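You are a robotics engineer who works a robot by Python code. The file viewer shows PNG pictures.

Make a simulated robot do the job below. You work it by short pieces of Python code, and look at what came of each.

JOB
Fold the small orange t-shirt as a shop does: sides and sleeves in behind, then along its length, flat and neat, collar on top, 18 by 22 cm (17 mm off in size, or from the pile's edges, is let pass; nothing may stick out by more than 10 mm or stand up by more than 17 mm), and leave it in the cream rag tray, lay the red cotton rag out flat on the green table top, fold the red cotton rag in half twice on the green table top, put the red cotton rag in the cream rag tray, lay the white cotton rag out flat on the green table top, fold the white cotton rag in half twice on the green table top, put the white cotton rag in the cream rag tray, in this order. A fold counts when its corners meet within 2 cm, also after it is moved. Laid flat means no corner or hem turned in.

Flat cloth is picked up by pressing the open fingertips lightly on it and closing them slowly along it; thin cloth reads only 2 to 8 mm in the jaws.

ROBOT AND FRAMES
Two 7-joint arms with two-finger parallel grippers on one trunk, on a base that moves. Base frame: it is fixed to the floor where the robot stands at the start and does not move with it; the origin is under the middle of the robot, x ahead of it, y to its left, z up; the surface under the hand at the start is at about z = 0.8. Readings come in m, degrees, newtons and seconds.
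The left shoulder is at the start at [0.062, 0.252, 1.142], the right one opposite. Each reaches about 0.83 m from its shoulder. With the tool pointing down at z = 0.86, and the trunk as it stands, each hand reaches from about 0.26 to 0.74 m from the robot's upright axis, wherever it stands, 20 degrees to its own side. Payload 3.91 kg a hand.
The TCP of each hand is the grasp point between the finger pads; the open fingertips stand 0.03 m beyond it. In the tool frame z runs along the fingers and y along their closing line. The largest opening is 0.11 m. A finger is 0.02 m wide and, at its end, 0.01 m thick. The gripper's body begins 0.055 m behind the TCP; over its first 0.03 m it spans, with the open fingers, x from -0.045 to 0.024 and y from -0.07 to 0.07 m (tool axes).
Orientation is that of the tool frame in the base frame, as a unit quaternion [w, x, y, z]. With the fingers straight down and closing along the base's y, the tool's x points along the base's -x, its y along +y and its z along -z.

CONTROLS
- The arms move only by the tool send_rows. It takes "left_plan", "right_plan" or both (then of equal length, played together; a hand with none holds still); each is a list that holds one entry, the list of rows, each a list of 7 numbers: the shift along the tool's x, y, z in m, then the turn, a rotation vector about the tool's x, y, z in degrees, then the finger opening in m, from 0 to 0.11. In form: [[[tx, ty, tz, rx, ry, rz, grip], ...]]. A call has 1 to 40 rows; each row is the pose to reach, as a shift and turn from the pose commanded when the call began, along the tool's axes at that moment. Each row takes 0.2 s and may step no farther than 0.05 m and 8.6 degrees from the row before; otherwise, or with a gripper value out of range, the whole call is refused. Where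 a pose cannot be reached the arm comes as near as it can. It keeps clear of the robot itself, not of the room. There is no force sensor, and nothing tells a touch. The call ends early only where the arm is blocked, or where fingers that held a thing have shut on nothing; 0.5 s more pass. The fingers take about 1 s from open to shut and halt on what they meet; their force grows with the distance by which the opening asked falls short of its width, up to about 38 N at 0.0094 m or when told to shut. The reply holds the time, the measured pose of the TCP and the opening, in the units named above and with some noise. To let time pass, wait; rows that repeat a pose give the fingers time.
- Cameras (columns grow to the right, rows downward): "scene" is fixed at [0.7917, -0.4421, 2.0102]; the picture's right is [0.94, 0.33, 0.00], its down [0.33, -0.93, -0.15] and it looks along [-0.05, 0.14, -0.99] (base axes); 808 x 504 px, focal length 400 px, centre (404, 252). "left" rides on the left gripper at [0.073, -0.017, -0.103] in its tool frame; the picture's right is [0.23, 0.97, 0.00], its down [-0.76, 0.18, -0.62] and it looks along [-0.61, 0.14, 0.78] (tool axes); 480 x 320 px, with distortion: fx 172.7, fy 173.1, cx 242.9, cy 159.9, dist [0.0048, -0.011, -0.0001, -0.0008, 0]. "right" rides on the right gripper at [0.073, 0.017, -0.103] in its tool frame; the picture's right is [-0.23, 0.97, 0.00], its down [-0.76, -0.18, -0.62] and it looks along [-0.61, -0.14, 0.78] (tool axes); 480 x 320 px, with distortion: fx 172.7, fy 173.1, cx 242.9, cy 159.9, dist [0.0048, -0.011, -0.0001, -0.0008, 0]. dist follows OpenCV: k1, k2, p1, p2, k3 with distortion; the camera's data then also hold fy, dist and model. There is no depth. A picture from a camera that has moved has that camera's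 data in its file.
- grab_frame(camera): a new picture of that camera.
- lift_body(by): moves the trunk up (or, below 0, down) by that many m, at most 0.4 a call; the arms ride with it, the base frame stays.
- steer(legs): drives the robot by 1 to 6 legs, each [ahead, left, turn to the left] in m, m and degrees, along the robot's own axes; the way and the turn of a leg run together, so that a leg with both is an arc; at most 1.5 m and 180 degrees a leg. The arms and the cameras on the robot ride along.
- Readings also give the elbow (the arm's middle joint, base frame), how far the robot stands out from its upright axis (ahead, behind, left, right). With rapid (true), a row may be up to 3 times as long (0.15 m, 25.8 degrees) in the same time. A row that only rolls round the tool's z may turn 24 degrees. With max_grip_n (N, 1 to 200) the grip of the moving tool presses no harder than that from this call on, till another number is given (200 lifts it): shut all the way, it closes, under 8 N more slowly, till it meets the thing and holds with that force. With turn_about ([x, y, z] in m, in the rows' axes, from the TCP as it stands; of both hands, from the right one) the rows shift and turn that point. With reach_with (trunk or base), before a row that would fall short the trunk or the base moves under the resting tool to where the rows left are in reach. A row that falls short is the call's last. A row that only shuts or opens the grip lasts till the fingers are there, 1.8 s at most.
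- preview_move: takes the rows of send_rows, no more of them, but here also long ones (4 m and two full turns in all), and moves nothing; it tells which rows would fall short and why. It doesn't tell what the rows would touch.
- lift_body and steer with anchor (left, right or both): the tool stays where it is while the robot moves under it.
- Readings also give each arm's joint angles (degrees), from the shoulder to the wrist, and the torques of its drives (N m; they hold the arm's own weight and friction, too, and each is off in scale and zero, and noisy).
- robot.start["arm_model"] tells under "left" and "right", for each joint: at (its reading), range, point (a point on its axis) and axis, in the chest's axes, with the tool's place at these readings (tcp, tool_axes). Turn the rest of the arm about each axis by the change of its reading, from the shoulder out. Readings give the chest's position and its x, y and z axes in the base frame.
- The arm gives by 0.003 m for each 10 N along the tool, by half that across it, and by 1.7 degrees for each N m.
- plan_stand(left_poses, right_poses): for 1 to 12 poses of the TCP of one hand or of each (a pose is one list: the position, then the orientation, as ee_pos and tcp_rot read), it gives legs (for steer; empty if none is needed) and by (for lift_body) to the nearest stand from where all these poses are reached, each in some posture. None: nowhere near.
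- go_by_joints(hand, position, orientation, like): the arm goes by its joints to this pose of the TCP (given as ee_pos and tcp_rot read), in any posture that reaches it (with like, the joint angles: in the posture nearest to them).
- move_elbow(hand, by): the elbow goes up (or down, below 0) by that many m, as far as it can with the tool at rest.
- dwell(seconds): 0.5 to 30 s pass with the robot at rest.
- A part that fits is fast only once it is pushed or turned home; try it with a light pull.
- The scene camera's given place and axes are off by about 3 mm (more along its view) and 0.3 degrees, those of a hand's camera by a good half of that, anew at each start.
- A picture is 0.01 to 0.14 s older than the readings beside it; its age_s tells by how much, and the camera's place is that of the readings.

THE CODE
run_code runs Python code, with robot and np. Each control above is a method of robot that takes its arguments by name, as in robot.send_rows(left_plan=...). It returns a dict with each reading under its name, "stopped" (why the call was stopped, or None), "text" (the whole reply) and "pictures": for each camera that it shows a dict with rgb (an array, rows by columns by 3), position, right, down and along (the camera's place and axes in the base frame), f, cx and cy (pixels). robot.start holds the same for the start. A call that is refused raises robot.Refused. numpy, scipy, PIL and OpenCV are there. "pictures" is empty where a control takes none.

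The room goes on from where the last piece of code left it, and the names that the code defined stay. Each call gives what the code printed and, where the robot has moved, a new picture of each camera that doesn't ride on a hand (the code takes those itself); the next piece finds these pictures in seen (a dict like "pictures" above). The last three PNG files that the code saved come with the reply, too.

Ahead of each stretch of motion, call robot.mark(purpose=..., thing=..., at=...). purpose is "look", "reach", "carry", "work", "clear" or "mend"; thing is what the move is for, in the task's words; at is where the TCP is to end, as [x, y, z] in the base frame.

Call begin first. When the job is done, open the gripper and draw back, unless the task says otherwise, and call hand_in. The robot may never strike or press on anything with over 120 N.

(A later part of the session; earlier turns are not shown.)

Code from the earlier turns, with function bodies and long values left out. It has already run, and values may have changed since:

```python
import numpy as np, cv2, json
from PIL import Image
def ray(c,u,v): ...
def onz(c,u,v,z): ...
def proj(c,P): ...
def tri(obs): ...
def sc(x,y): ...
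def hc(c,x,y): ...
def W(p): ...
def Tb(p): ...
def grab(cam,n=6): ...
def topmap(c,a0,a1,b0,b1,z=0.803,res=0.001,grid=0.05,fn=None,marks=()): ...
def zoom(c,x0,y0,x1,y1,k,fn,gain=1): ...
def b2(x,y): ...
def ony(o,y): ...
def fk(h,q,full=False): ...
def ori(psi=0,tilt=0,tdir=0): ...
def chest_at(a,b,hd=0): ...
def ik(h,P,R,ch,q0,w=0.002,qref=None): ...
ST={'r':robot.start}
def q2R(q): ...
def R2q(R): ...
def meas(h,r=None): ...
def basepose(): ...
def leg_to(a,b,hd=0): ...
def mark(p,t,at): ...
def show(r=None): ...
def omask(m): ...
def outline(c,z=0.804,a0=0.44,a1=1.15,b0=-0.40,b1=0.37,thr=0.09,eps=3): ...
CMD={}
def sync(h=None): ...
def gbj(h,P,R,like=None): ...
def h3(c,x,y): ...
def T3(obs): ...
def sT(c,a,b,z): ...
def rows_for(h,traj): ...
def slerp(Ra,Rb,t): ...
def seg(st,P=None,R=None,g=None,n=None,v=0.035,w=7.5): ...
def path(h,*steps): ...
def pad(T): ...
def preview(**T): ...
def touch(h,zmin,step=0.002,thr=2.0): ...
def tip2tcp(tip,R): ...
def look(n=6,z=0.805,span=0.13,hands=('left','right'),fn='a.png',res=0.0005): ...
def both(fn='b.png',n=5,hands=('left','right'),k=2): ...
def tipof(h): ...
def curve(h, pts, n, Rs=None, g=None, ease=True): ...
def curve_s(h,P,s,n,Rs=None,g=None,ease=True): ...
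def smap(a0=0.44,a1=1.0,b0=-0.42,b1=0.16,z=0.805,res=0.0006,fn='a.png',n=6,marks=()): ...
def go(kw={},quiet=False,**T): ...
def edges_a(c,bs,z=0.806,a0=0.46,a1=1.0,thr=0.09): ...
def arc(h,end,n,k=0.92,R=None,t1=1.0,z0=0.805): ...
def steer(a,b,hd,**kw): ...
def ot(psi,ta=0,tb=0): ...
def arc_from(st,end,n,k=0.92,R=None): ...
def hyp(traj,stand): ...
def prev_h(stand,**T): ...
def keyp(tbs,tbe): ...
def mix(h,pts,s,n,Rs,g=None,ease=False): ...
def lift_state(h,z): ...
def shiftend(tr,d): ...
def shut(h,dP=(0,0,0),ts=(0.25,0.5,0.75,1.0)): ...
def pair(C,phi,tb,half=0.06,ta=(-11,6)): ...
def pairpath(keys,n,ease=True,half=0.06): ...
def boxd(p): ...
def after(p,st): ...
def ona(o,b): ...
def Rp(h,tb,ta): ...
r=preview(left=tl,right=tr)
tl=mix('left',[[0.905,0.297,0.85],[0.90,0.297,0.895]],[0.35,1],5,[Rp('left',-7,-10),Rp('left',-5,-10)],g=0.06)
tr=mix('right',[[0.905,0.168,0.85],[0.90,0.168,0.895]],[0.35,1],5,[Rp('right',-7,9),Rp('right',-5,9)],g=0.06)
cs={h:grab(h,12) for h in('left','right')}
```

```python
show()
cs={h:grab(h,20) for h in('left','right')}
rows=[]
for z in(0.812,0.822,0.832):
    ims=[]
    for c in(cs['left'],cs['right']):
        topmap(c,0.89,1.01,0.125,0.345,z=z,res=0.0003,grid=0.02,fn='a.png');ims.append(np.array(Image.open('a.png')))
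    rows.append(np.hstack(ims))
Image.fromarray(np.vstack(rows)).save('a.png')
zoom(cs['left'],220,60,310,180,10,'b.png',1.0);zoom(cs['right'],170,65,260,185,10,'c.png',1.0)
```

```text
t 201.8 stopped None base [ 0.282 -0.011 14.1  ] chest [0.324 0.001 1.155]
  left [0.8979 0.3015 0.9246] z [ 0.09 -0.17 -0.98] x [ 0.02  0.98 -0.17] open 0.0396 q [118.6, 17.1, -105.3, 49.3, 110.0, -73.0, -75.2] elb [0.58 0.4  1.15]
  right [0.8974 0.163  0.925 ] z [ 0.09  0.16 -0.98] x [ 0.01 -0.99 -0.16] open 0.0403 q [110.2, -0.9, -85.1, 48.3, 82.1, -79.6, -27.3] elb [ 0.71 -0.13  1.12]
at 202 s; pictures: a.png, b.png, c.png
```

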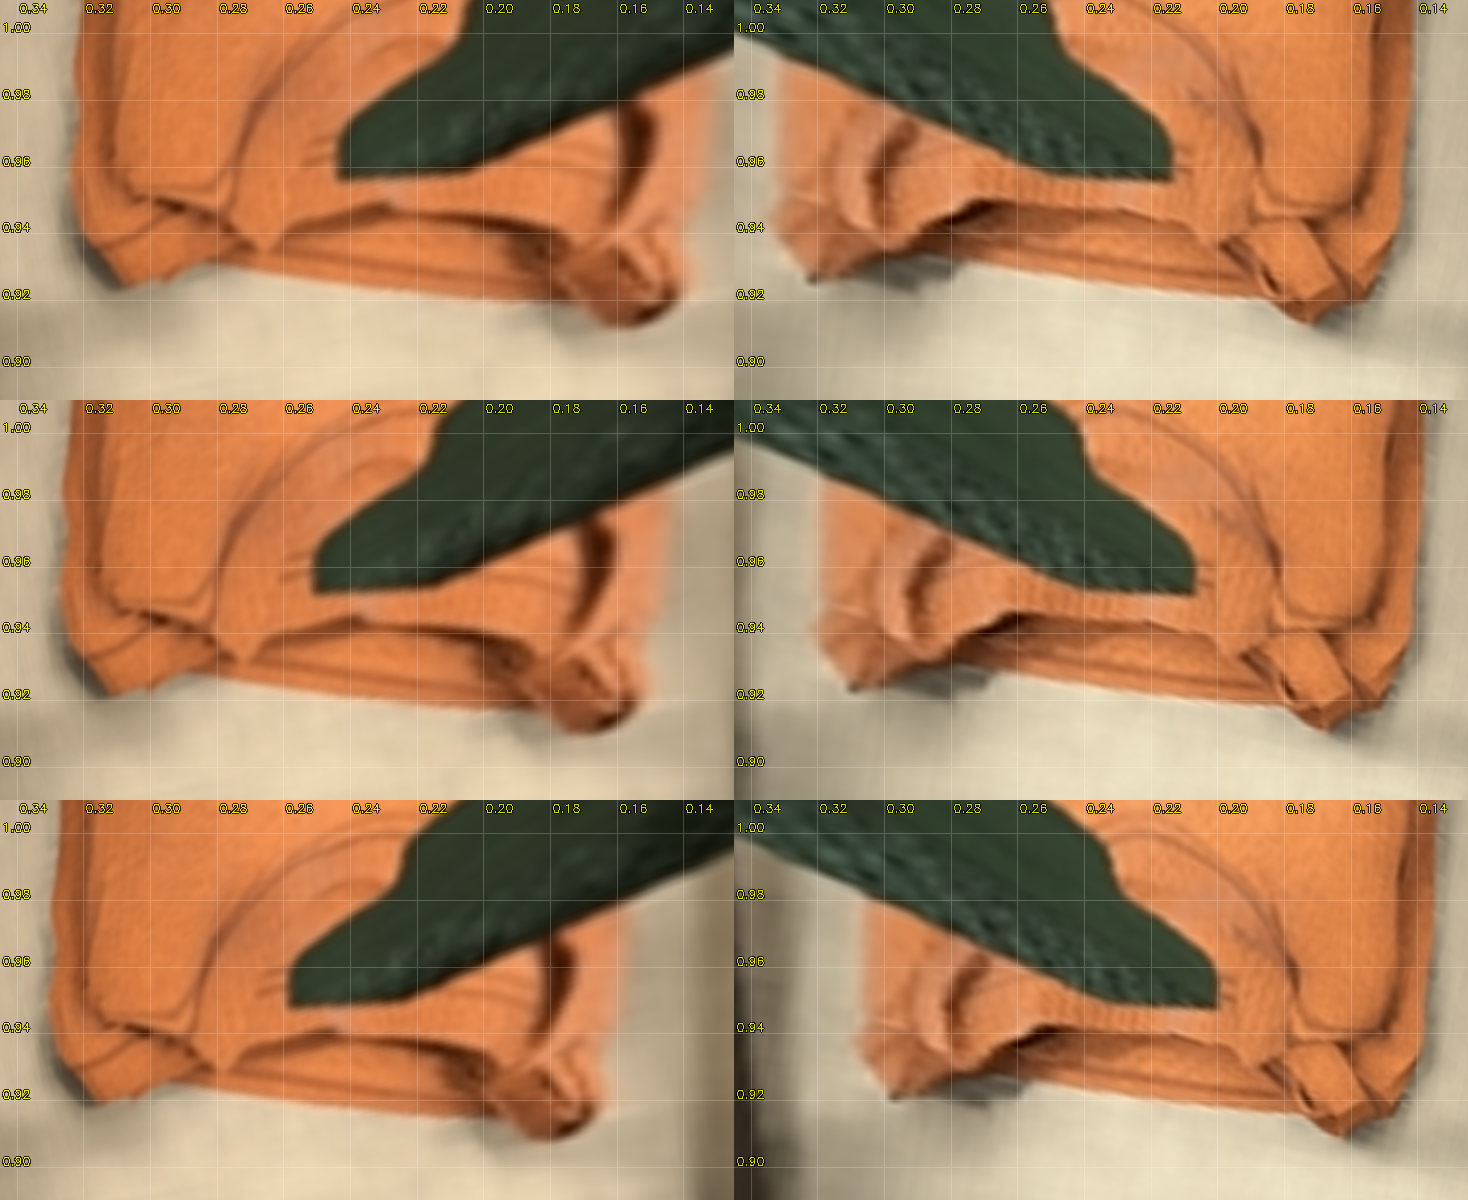

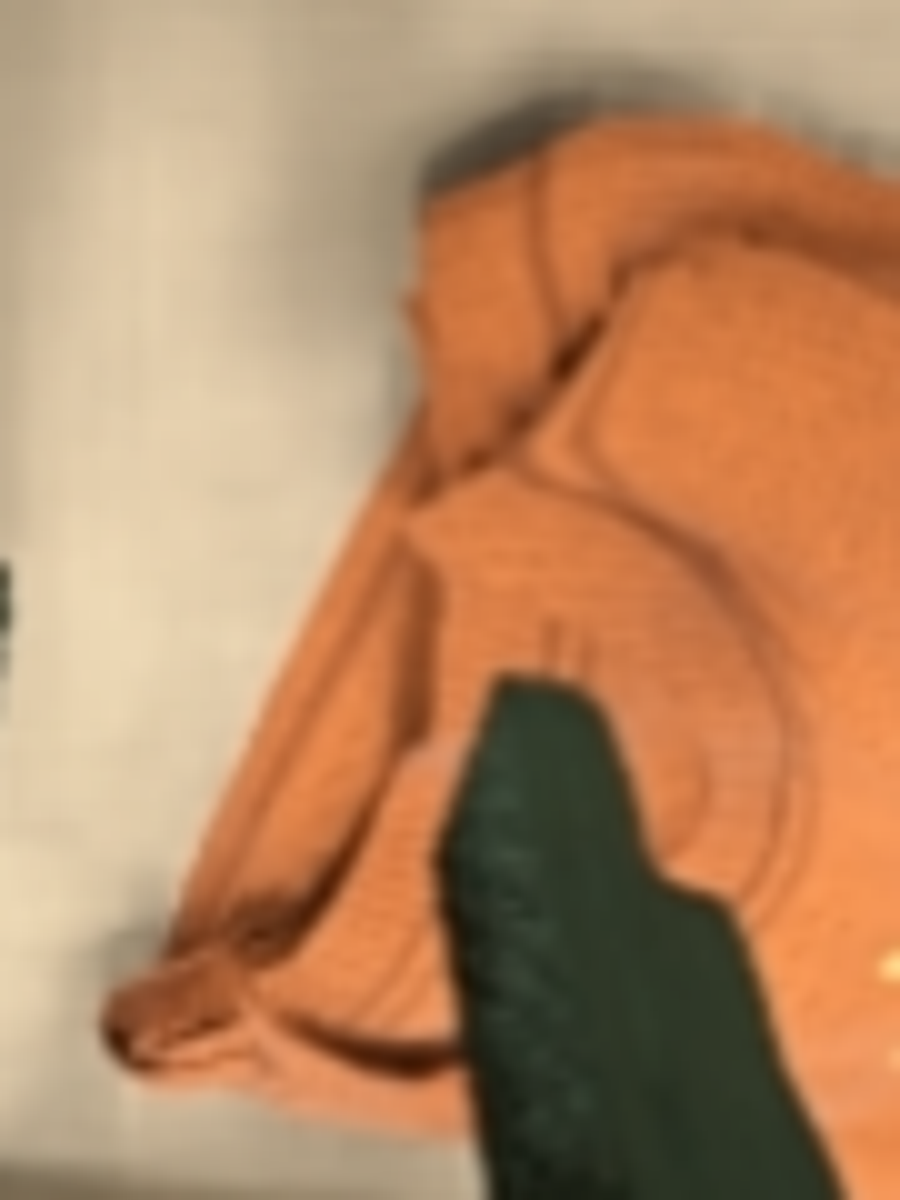

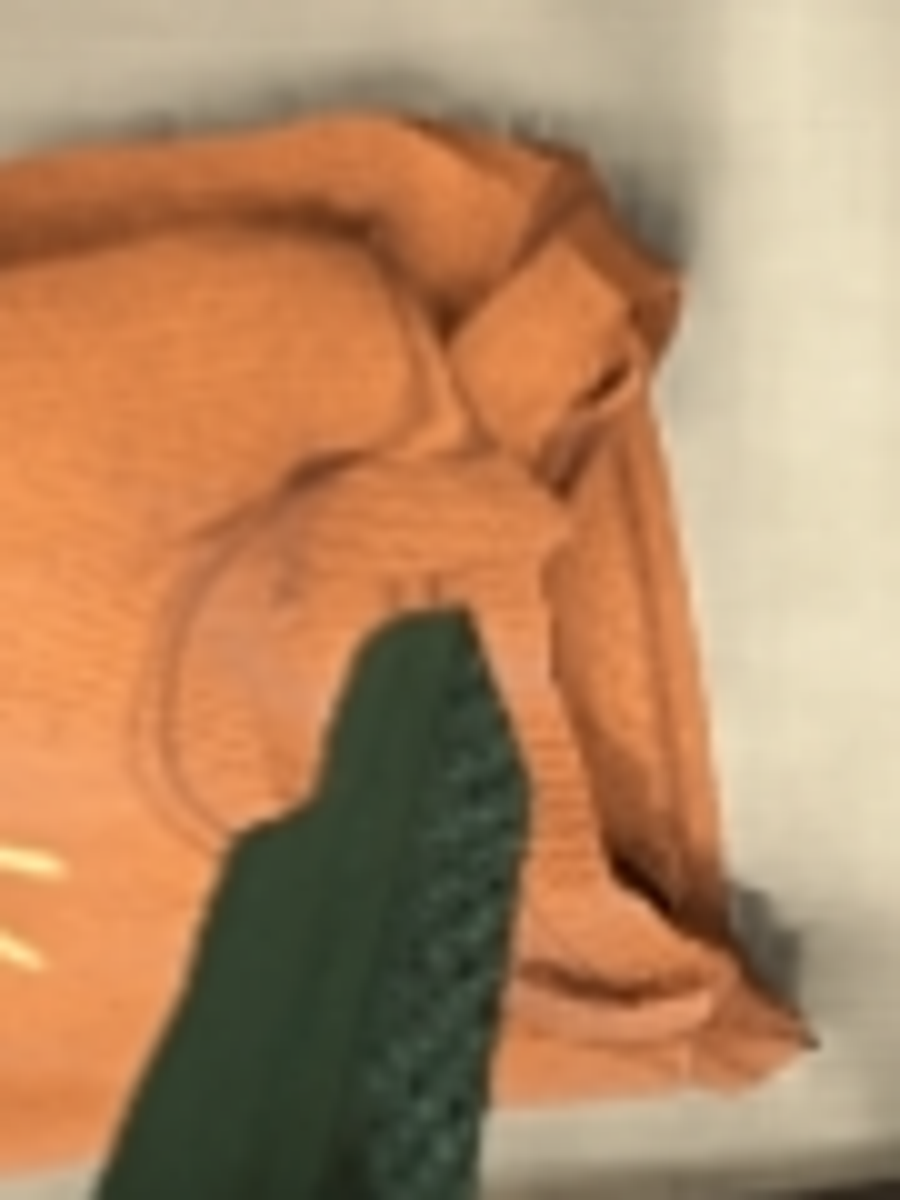

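```python
RLc=ot(0,12,-8);RRc=ot(0,12,8)
R0l,R0r=CMD['left'][1],CMD['right'][1]
tl=mix('left',[[0.905,0.315,0.893],[0.922,0.316,0.875],[0.930,0.311,0.848]],[0.3,0.85,1],16,[slerp(R0l,RLc,0.35),RLc,RLc],g=0.031)
tr=mix('right',[[0.902,0.150,0.893],[0.918,0.153,0.875],[0.926,0.160,0.848]],[0.3,0.85,1],16,[slerp(R0r,RRc,0.35),RRc,RRc],g=0.031)
chs=chest_at(*basepose())
for i in(4,10,15):
    q,e,_,p=ik('left',*tl[i][:2],chs,ST['r']['left_joint angles']);print(q.round(),p[3].round(3))
r=preview(left=tl,right=tr)
if 'every row' in r['text']:
    mark('mend','small orange t-shirt',tl[-1][0]-[0,0,0.038])
    go(left=tl,right=tr);print(Tb(ST['r']['left_elbow']))
    cs=both(k=3,n=8)
    ims=[]
    for c in(cs['left'],cs['right']):
        topmap(c,0.87,1.01,0.125,0.345,z=0.82,res=0.0003,grid=0.02,fn='a.png');ims.append(np.array(Image.open('a.png')))
    Image.fromarray(np.hstack(ims)).save('a.png')
```

```text
[ 120.   19. -107.   50.  112.  -70.  -45.] [0.575 0.407 1.154]
[ 121.   19. -112.   51.  113.  -64.   -4.] [0.576 0.405 1.157]
[ 117.   14. -113.   44.  113.  -61.   11.] [0.587 0.382 1.134]
every row is in reach
left t 205.5 tip [0.9298 0.3105 0.8488] err mm [-0.2 -0.5  0.8] deg [0.1 0.2 0.1] open 0.0307 q [ 116   14 -114   44  114  -61   11] tq [24.34, 1.19, 4.82, -1.93]
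right t 205.5 tip [0.9257 0.1596 0.8488] err mm [-0.2 -0.5  0.8] deg [ 0.2  0.2 -0.1] open 0.0314 q [105  -1 -84  47  71 -74  63] tq [17.05, -1.32, 5.23, 0.89]
[0.5884 0.3813 1.137 ]
at 205 s; pictures: scene, b.png, a.png
```

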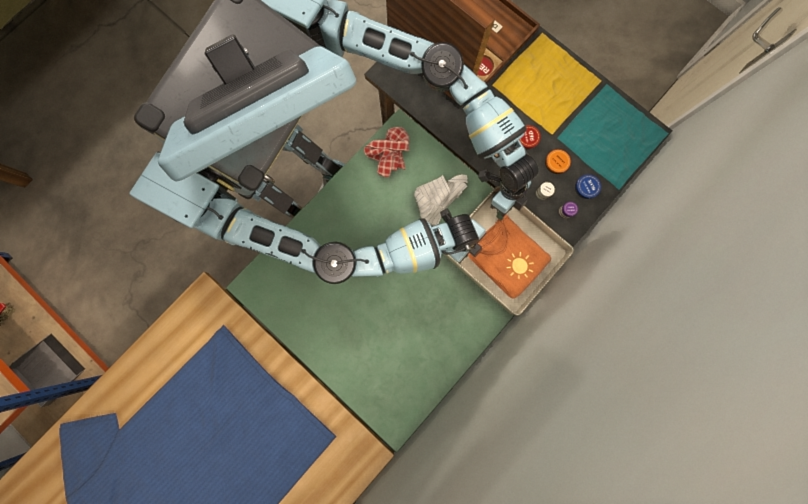

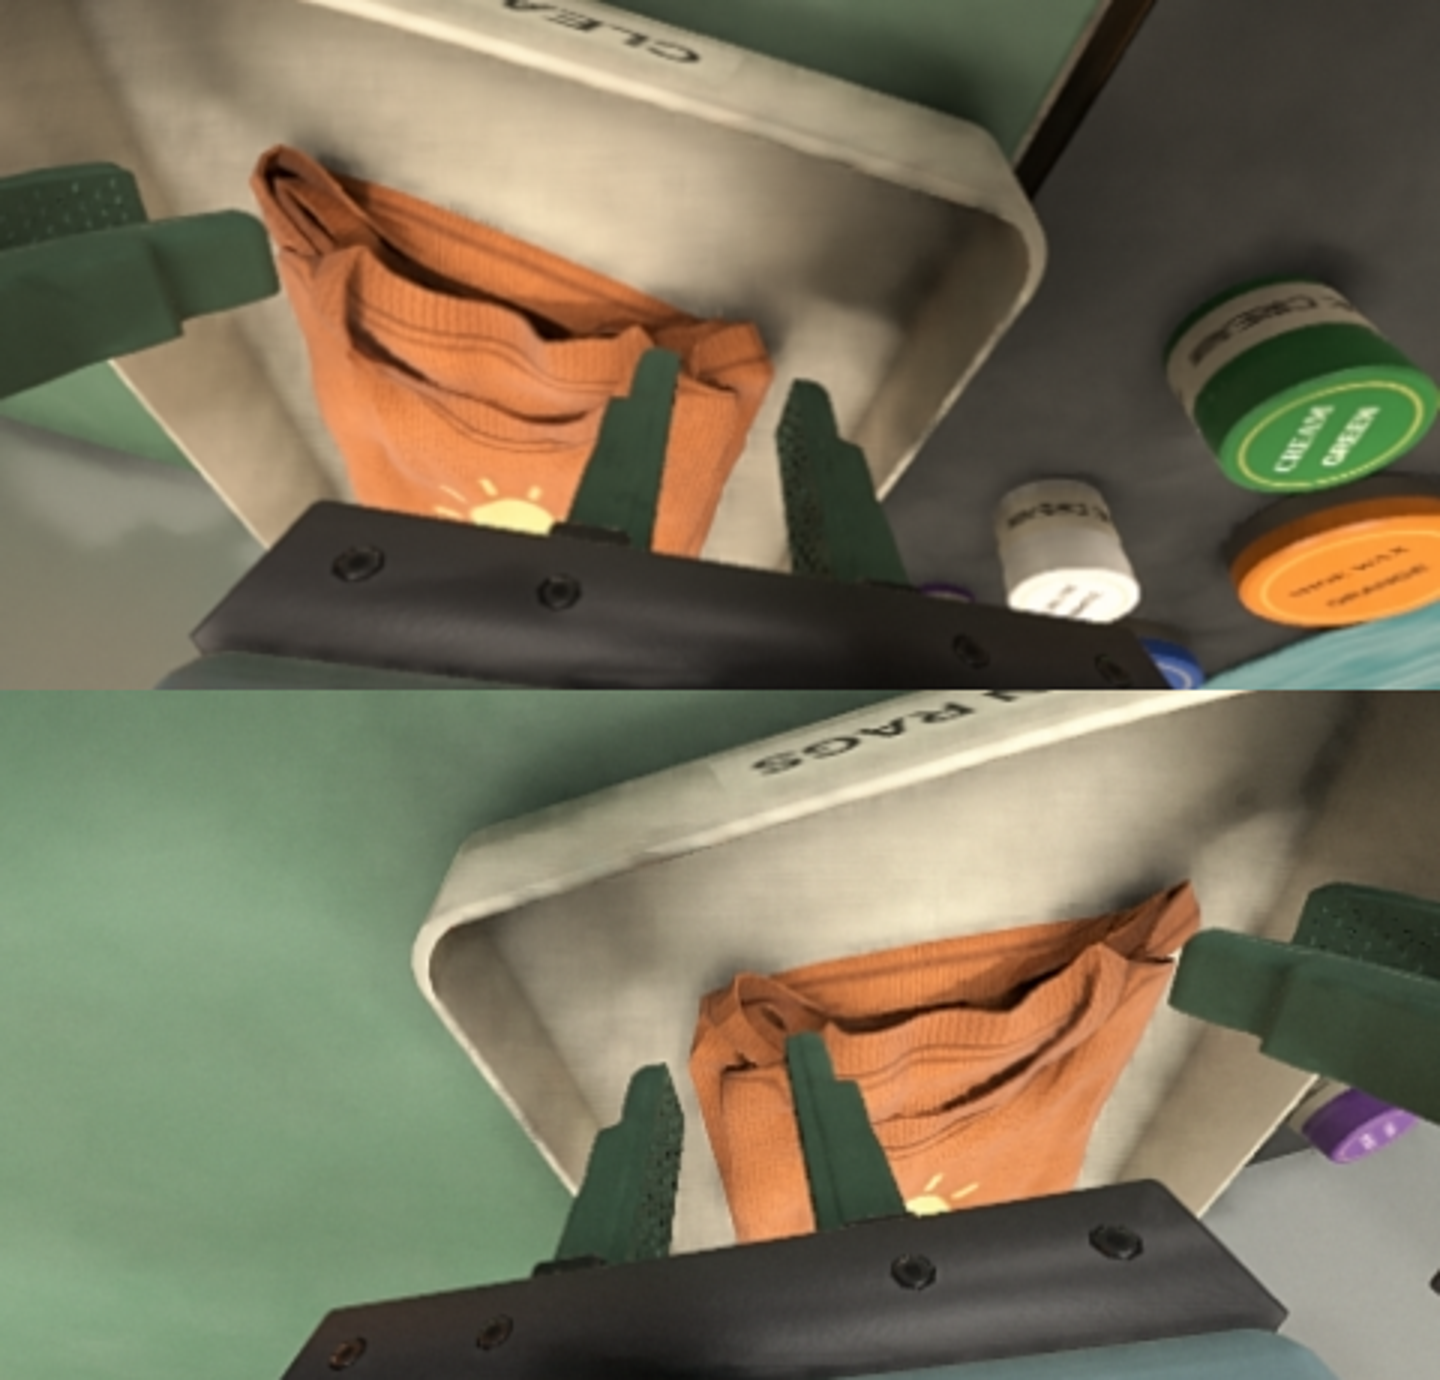

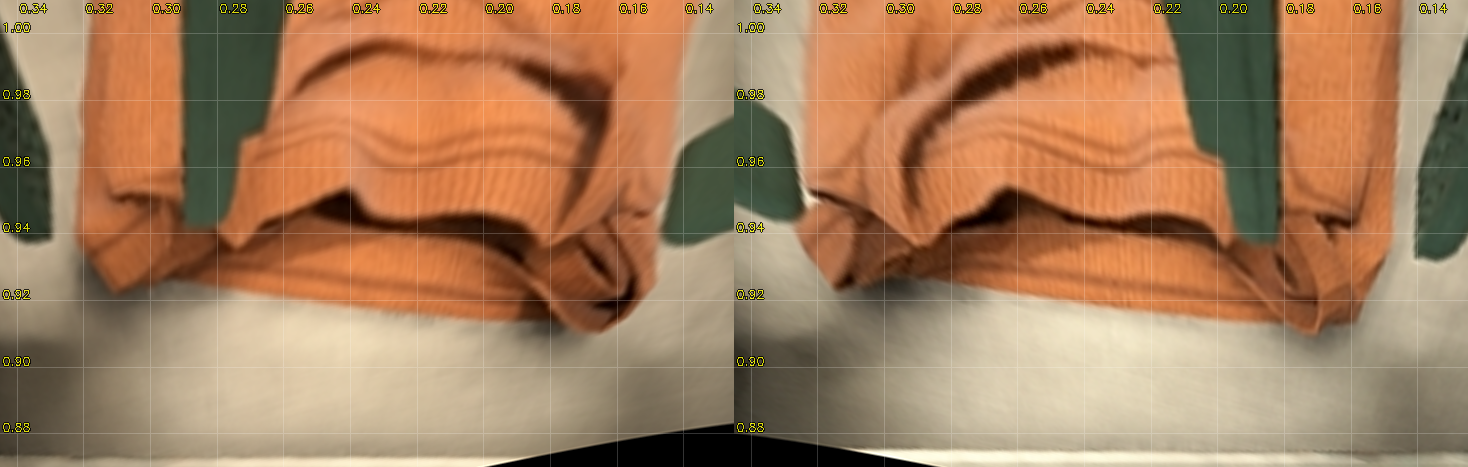

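```python
go(left=path('left',dict(P=tip2tcp([0.931,0.311,0.8115],RLc),n=5)),right=path('right',dict(P=tip2tcp([0.925,0.161,0.8115],RRc),g=0.035,n=5)))
both(k=3,fn='a.png')
go(kw=dict(max_grip_n=10),left=shut('left',ts=(0.5,1.0)),right=shut('right',ts=(0.5,1.0)))
cs=both(k=3)
```

```text
left t 206.9 tip [0.931  0.3101 0.8119] err mm [ 0.1 -0.9  0.4] deg [-0.   0.2 -0.1] open 0.0307 q [ 112   12 -113   39  113  -59    9] tq [23.61, 1.39, 4.22, -1.57]
right t 206.9 tip [0.9246 0.1611 0.8119] err mm [-0.3 -0.   0.4] deg [ 0.2  0.2 -0.1] open 0.0343 q [102  -3 -85  44  69 -71  62] tq [16.83, -2.04, 5.09, 0.84]
left t 212.9 tip [0.9305 0.3103 0.8123] err mm [-0.5 -0.6  0.7] deg [-0.2 -0.  -0.1] open 0.0022 q [ 112   12 -113   39  113  -59    9] tq [23.61, 1.11, 4.76, -1.92]
right t 212.9 tip [0.9249 0.1602 0.8122] err mm [-0.1 -1.   0.6] deg [ 0.4  0.1 -0.1] open 0.0029 q [102  -2 -87  44  72 -69  62] tq [17.38, -1.38, 5.25, 0.76]
at 213 s; pictures: scene, a.png, b.png
```

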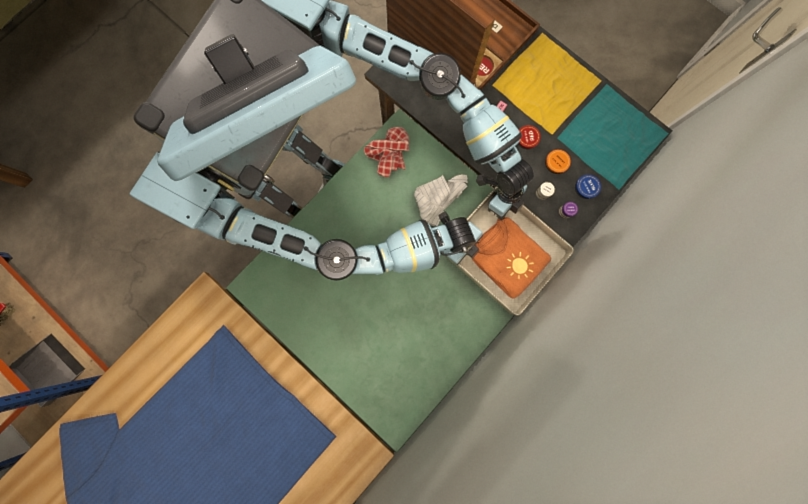

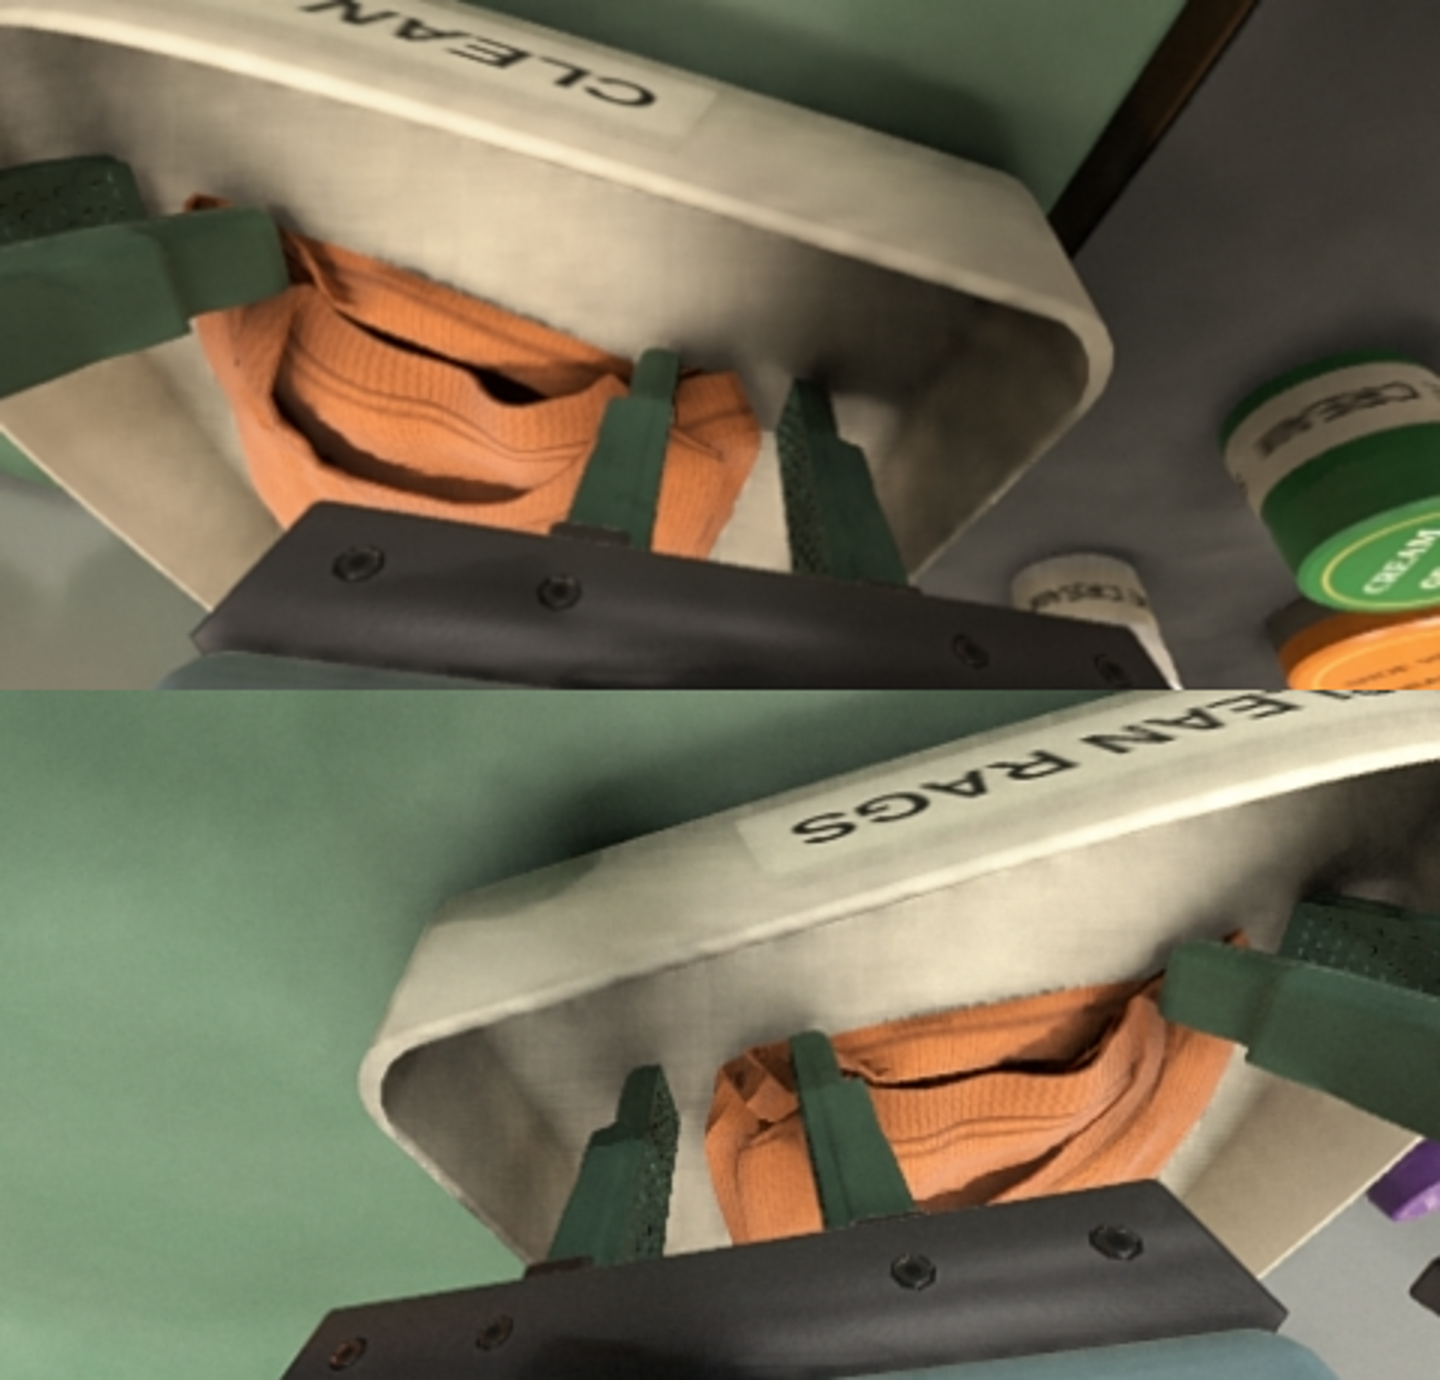

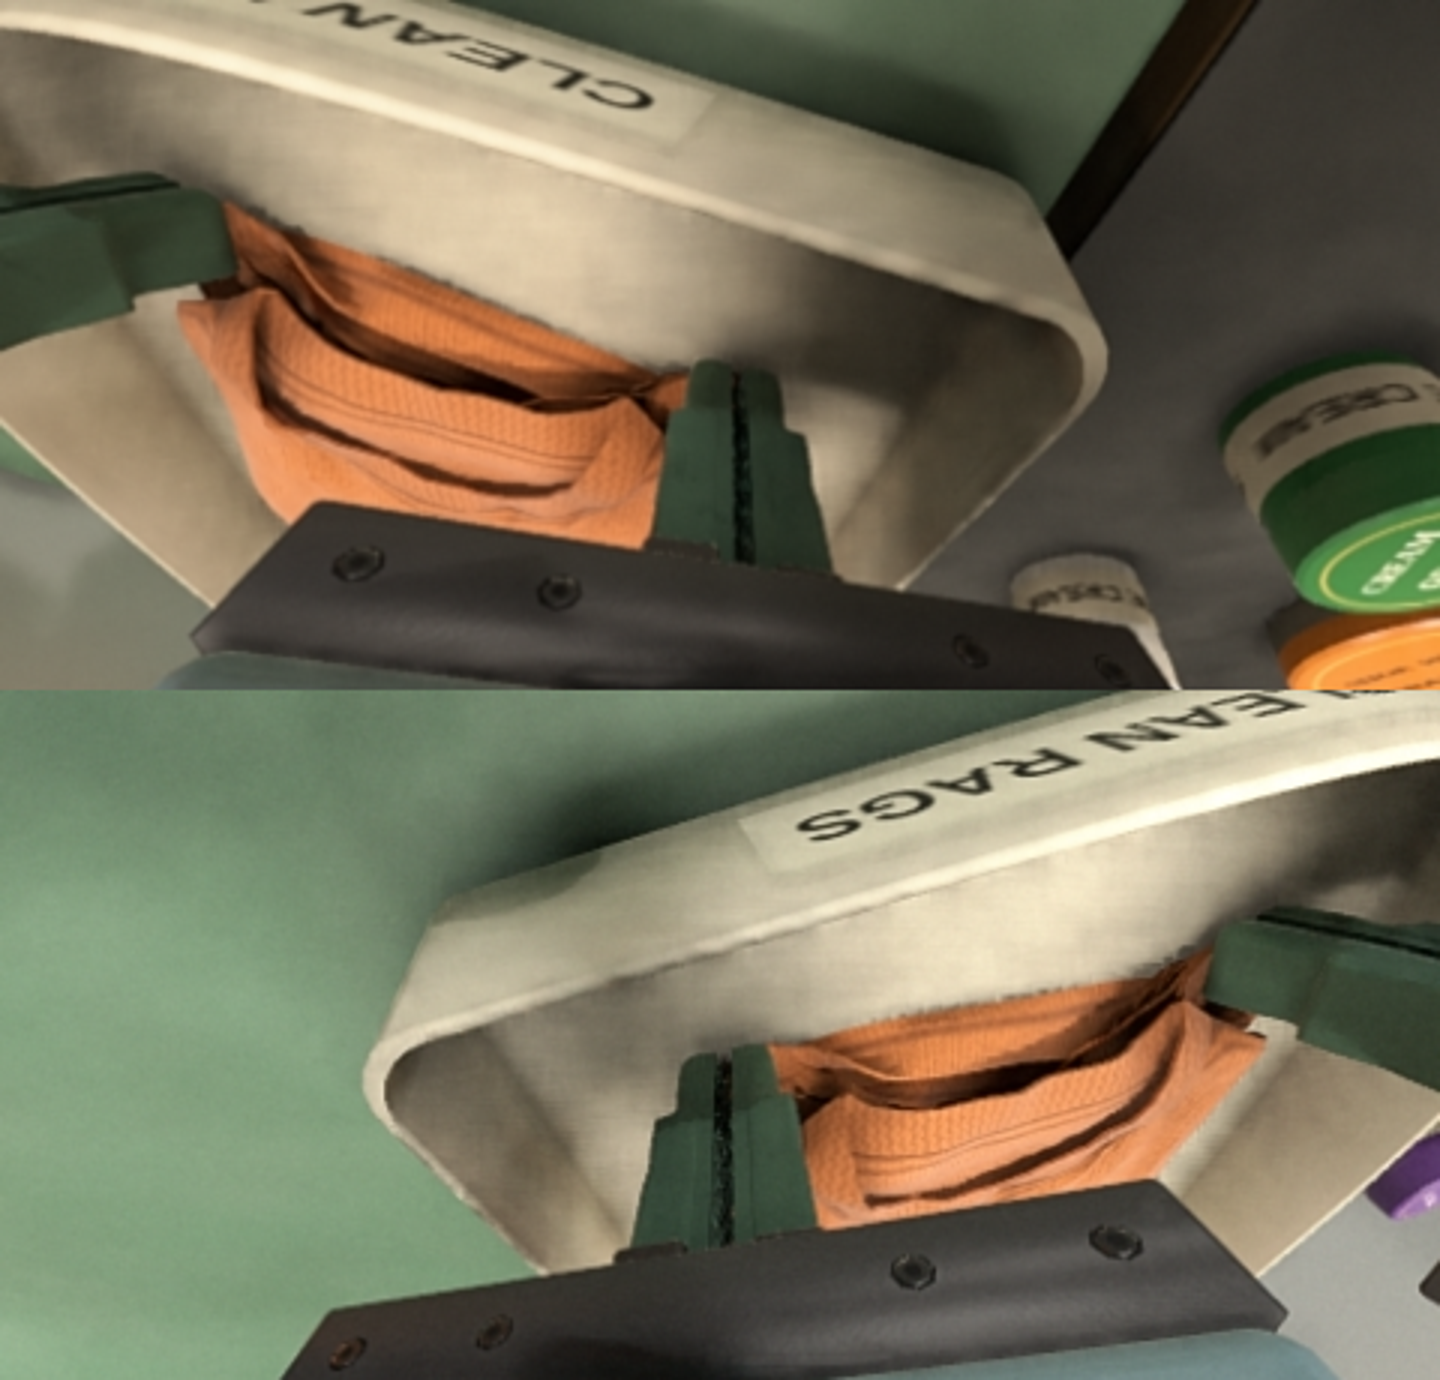

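```python
import time, inspect
show()
both('h.png',3)
smap(0.82,1.18,0.06,0.42,0.82,0.0004,'m.png',4)
```

```text
t 212.9 stopped None base [ 0.282 -0.011 14.1  ] chest [0.323 0.001 1.155]
  left [0.9243 0.3146 0.8413] z [ 0.21 -0.14 -0.97] x [-0.98 -0.01 -0.21] open 0.0022 q [111.7, 12.5, -112.6, 39.4, 112.6, -58.8, 8.6] elb [0.59 0.37 1.11]
  right [0.9187 0.1558 0.8412] z [ 0.21  0.14 -0.97] x [-0.98  0.02 -0.2 ] open 0.0029 q [102.3, -2.2, -87.3, 44.0, 71.6, -69.4, 62.2] elb [ 0.7  -0.12  1.07]
at 213 s; pictures: h.png, m.png
```

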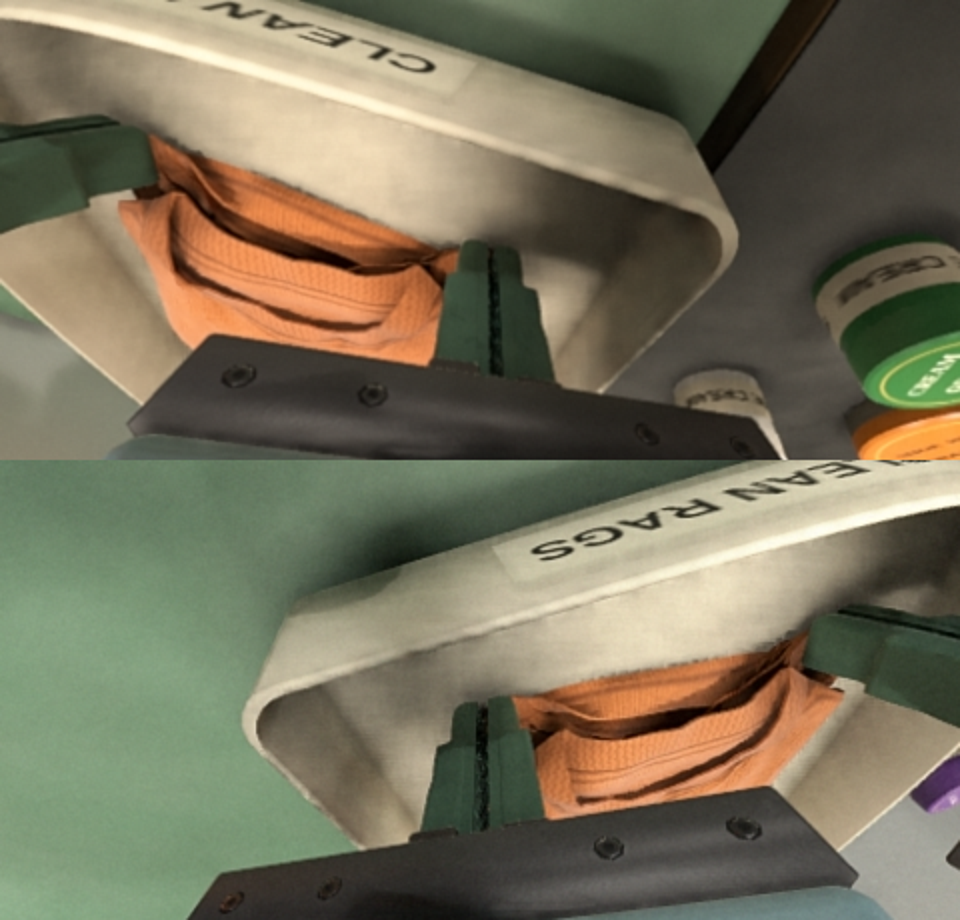

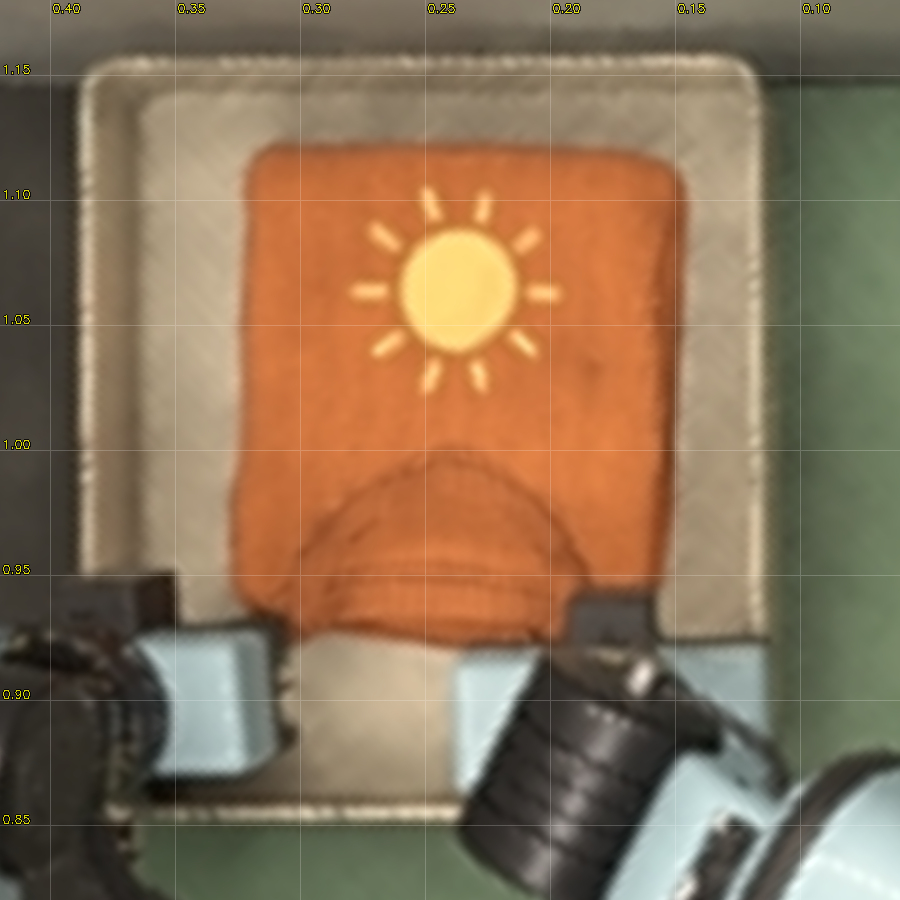

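```python
import dis
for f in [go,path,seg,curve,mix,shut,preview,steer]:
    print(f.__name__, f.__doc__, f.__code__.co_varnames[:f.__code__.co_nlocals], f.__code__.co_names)
print({h:(CMD[h][0].round(4),CMD[h][2]) for h in CMD})
print(tipof('left'),tipof('right'))
cl=grab('left',6); cr=grab('right',6)
zoom(cl,40,40,300,200,4,'l.png',1.3); zoom(cr,190,70,450,230,4,'r.png',1.3)
```

```text
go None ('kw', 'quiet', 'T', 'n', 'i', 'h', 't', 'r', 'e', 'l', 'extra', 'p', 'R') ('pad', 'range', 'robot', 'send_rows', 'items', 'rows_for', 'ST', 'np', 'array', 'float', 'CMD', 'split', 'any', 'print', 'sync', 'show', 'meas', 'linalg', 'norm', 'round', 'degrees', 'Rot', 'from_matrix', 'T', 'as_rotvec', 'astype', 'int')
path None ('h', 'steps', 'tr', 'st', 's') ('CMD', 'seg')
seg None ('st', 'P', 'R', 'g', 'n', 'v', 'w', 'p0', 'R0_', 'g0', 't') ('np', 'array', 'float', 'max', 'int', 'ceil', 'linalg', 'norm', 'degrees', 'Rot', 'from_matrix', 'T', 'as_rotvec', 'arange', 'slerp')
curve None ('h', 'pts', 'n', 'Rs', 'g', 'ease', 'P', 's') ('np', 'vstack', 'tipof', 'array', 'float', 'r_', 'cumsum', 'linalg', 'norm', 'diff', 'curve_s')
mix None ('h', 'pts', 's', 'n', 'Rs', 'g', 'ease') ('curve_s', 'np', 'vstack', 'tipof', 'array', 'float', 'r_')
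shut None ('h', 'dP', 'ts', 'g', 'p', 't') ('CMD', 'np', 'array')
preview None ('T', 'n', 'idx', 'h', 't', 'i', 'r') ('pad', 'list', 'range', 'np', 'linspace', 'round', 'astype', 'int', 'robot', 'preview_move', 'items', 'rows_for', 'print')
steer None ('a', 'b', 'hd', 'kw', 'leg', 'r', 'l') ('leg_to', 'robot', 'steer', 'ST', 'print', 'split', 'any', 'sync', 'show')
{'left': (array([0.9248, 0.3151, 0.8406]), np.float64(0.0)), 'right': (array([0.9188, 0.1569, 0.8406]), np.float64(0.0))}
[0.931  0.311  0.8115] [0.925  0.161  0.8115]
at 213 s; pictures: l.png, r.png
```

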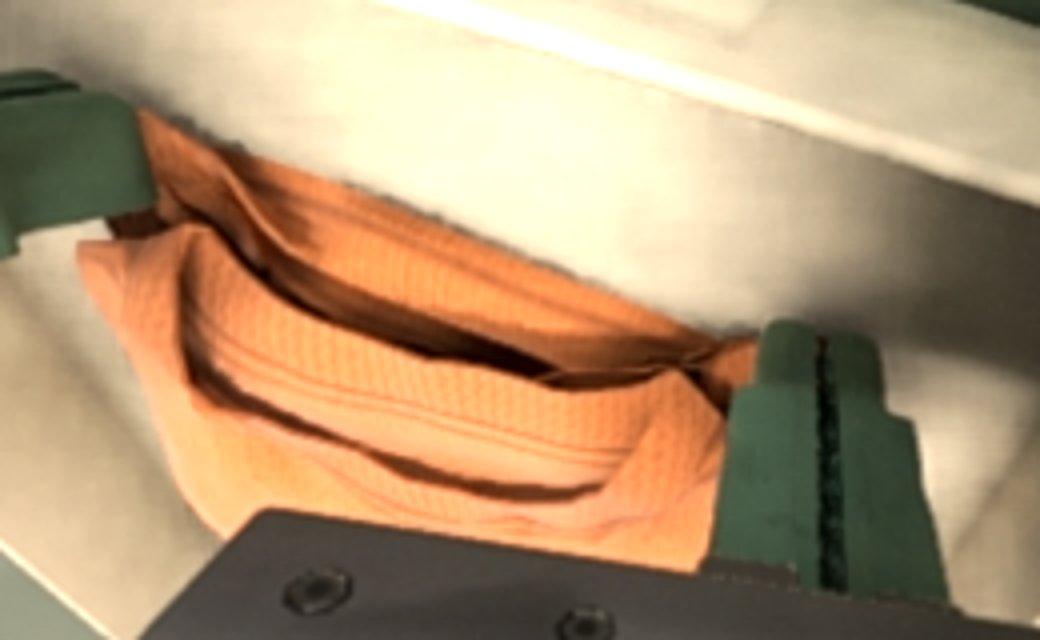

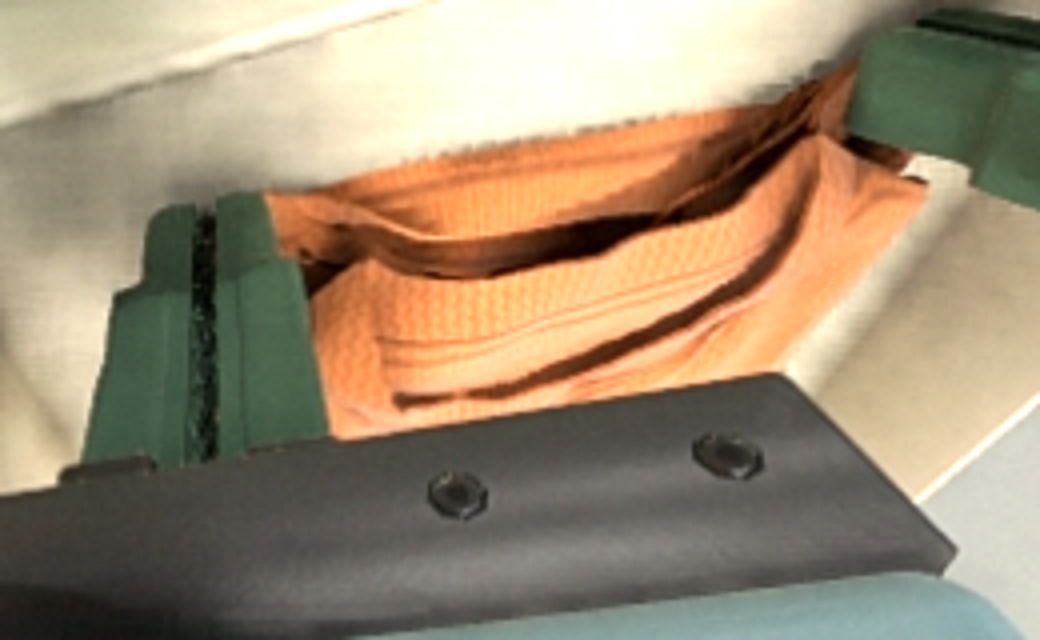

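```python
mark('work','orange t-shirt hem',[0.915,0.235,0.87])
L=curve('left',[[0.927,0.312,0.826],[0.916,0.313,0.842]],5)
Rr=curve('right',[[0.922,0.160,0.826],[0.912,0.159,0.842]],5)
print(L[-1],len(L))
go(left=L,right=Rr)
cl=grab('left',6); cr=grab('right',6)
zoom(cl,40,20,320,220,4,'l.png',1.2); zoom(cr,170,40,450,240,4,'r.png',1.2)
smap(0.82,1.18,0.06,0.42,0.82,0.0004,'m.png',4)
```

```text
[array([0.9098, 0.3171, 0.8711]), array([[-0.9782,  0.0145,  0.2072],
       [-0.0145,  0.9903, -0.1382],
       [-0.2072, -0.1382, -0.9685]]), np.float64(0.0)] 5
left t 214.5 tip [0.9162 0.3119 0.8421] err mm [ 0.2 -1.   0. ] deg [-0.2 -0.  -0.1] open 0.0026 q [ 118   17 -116   51  113  -58   14] tq [23.6, 0.93, 5.74, -2.85]
right t 214.5 tip [0.9119 0.1584 0.8426] err mm [-0.1 -0.8  0.5] deg [ 0.3 -0.  -0. ] open 0.0029 q [105   1 -86  53  71 -73  67] tq [16.73, -1.33, 6.22, 0.26]
at 215 s; pictures: scene, l.png, r.png, m.png
```

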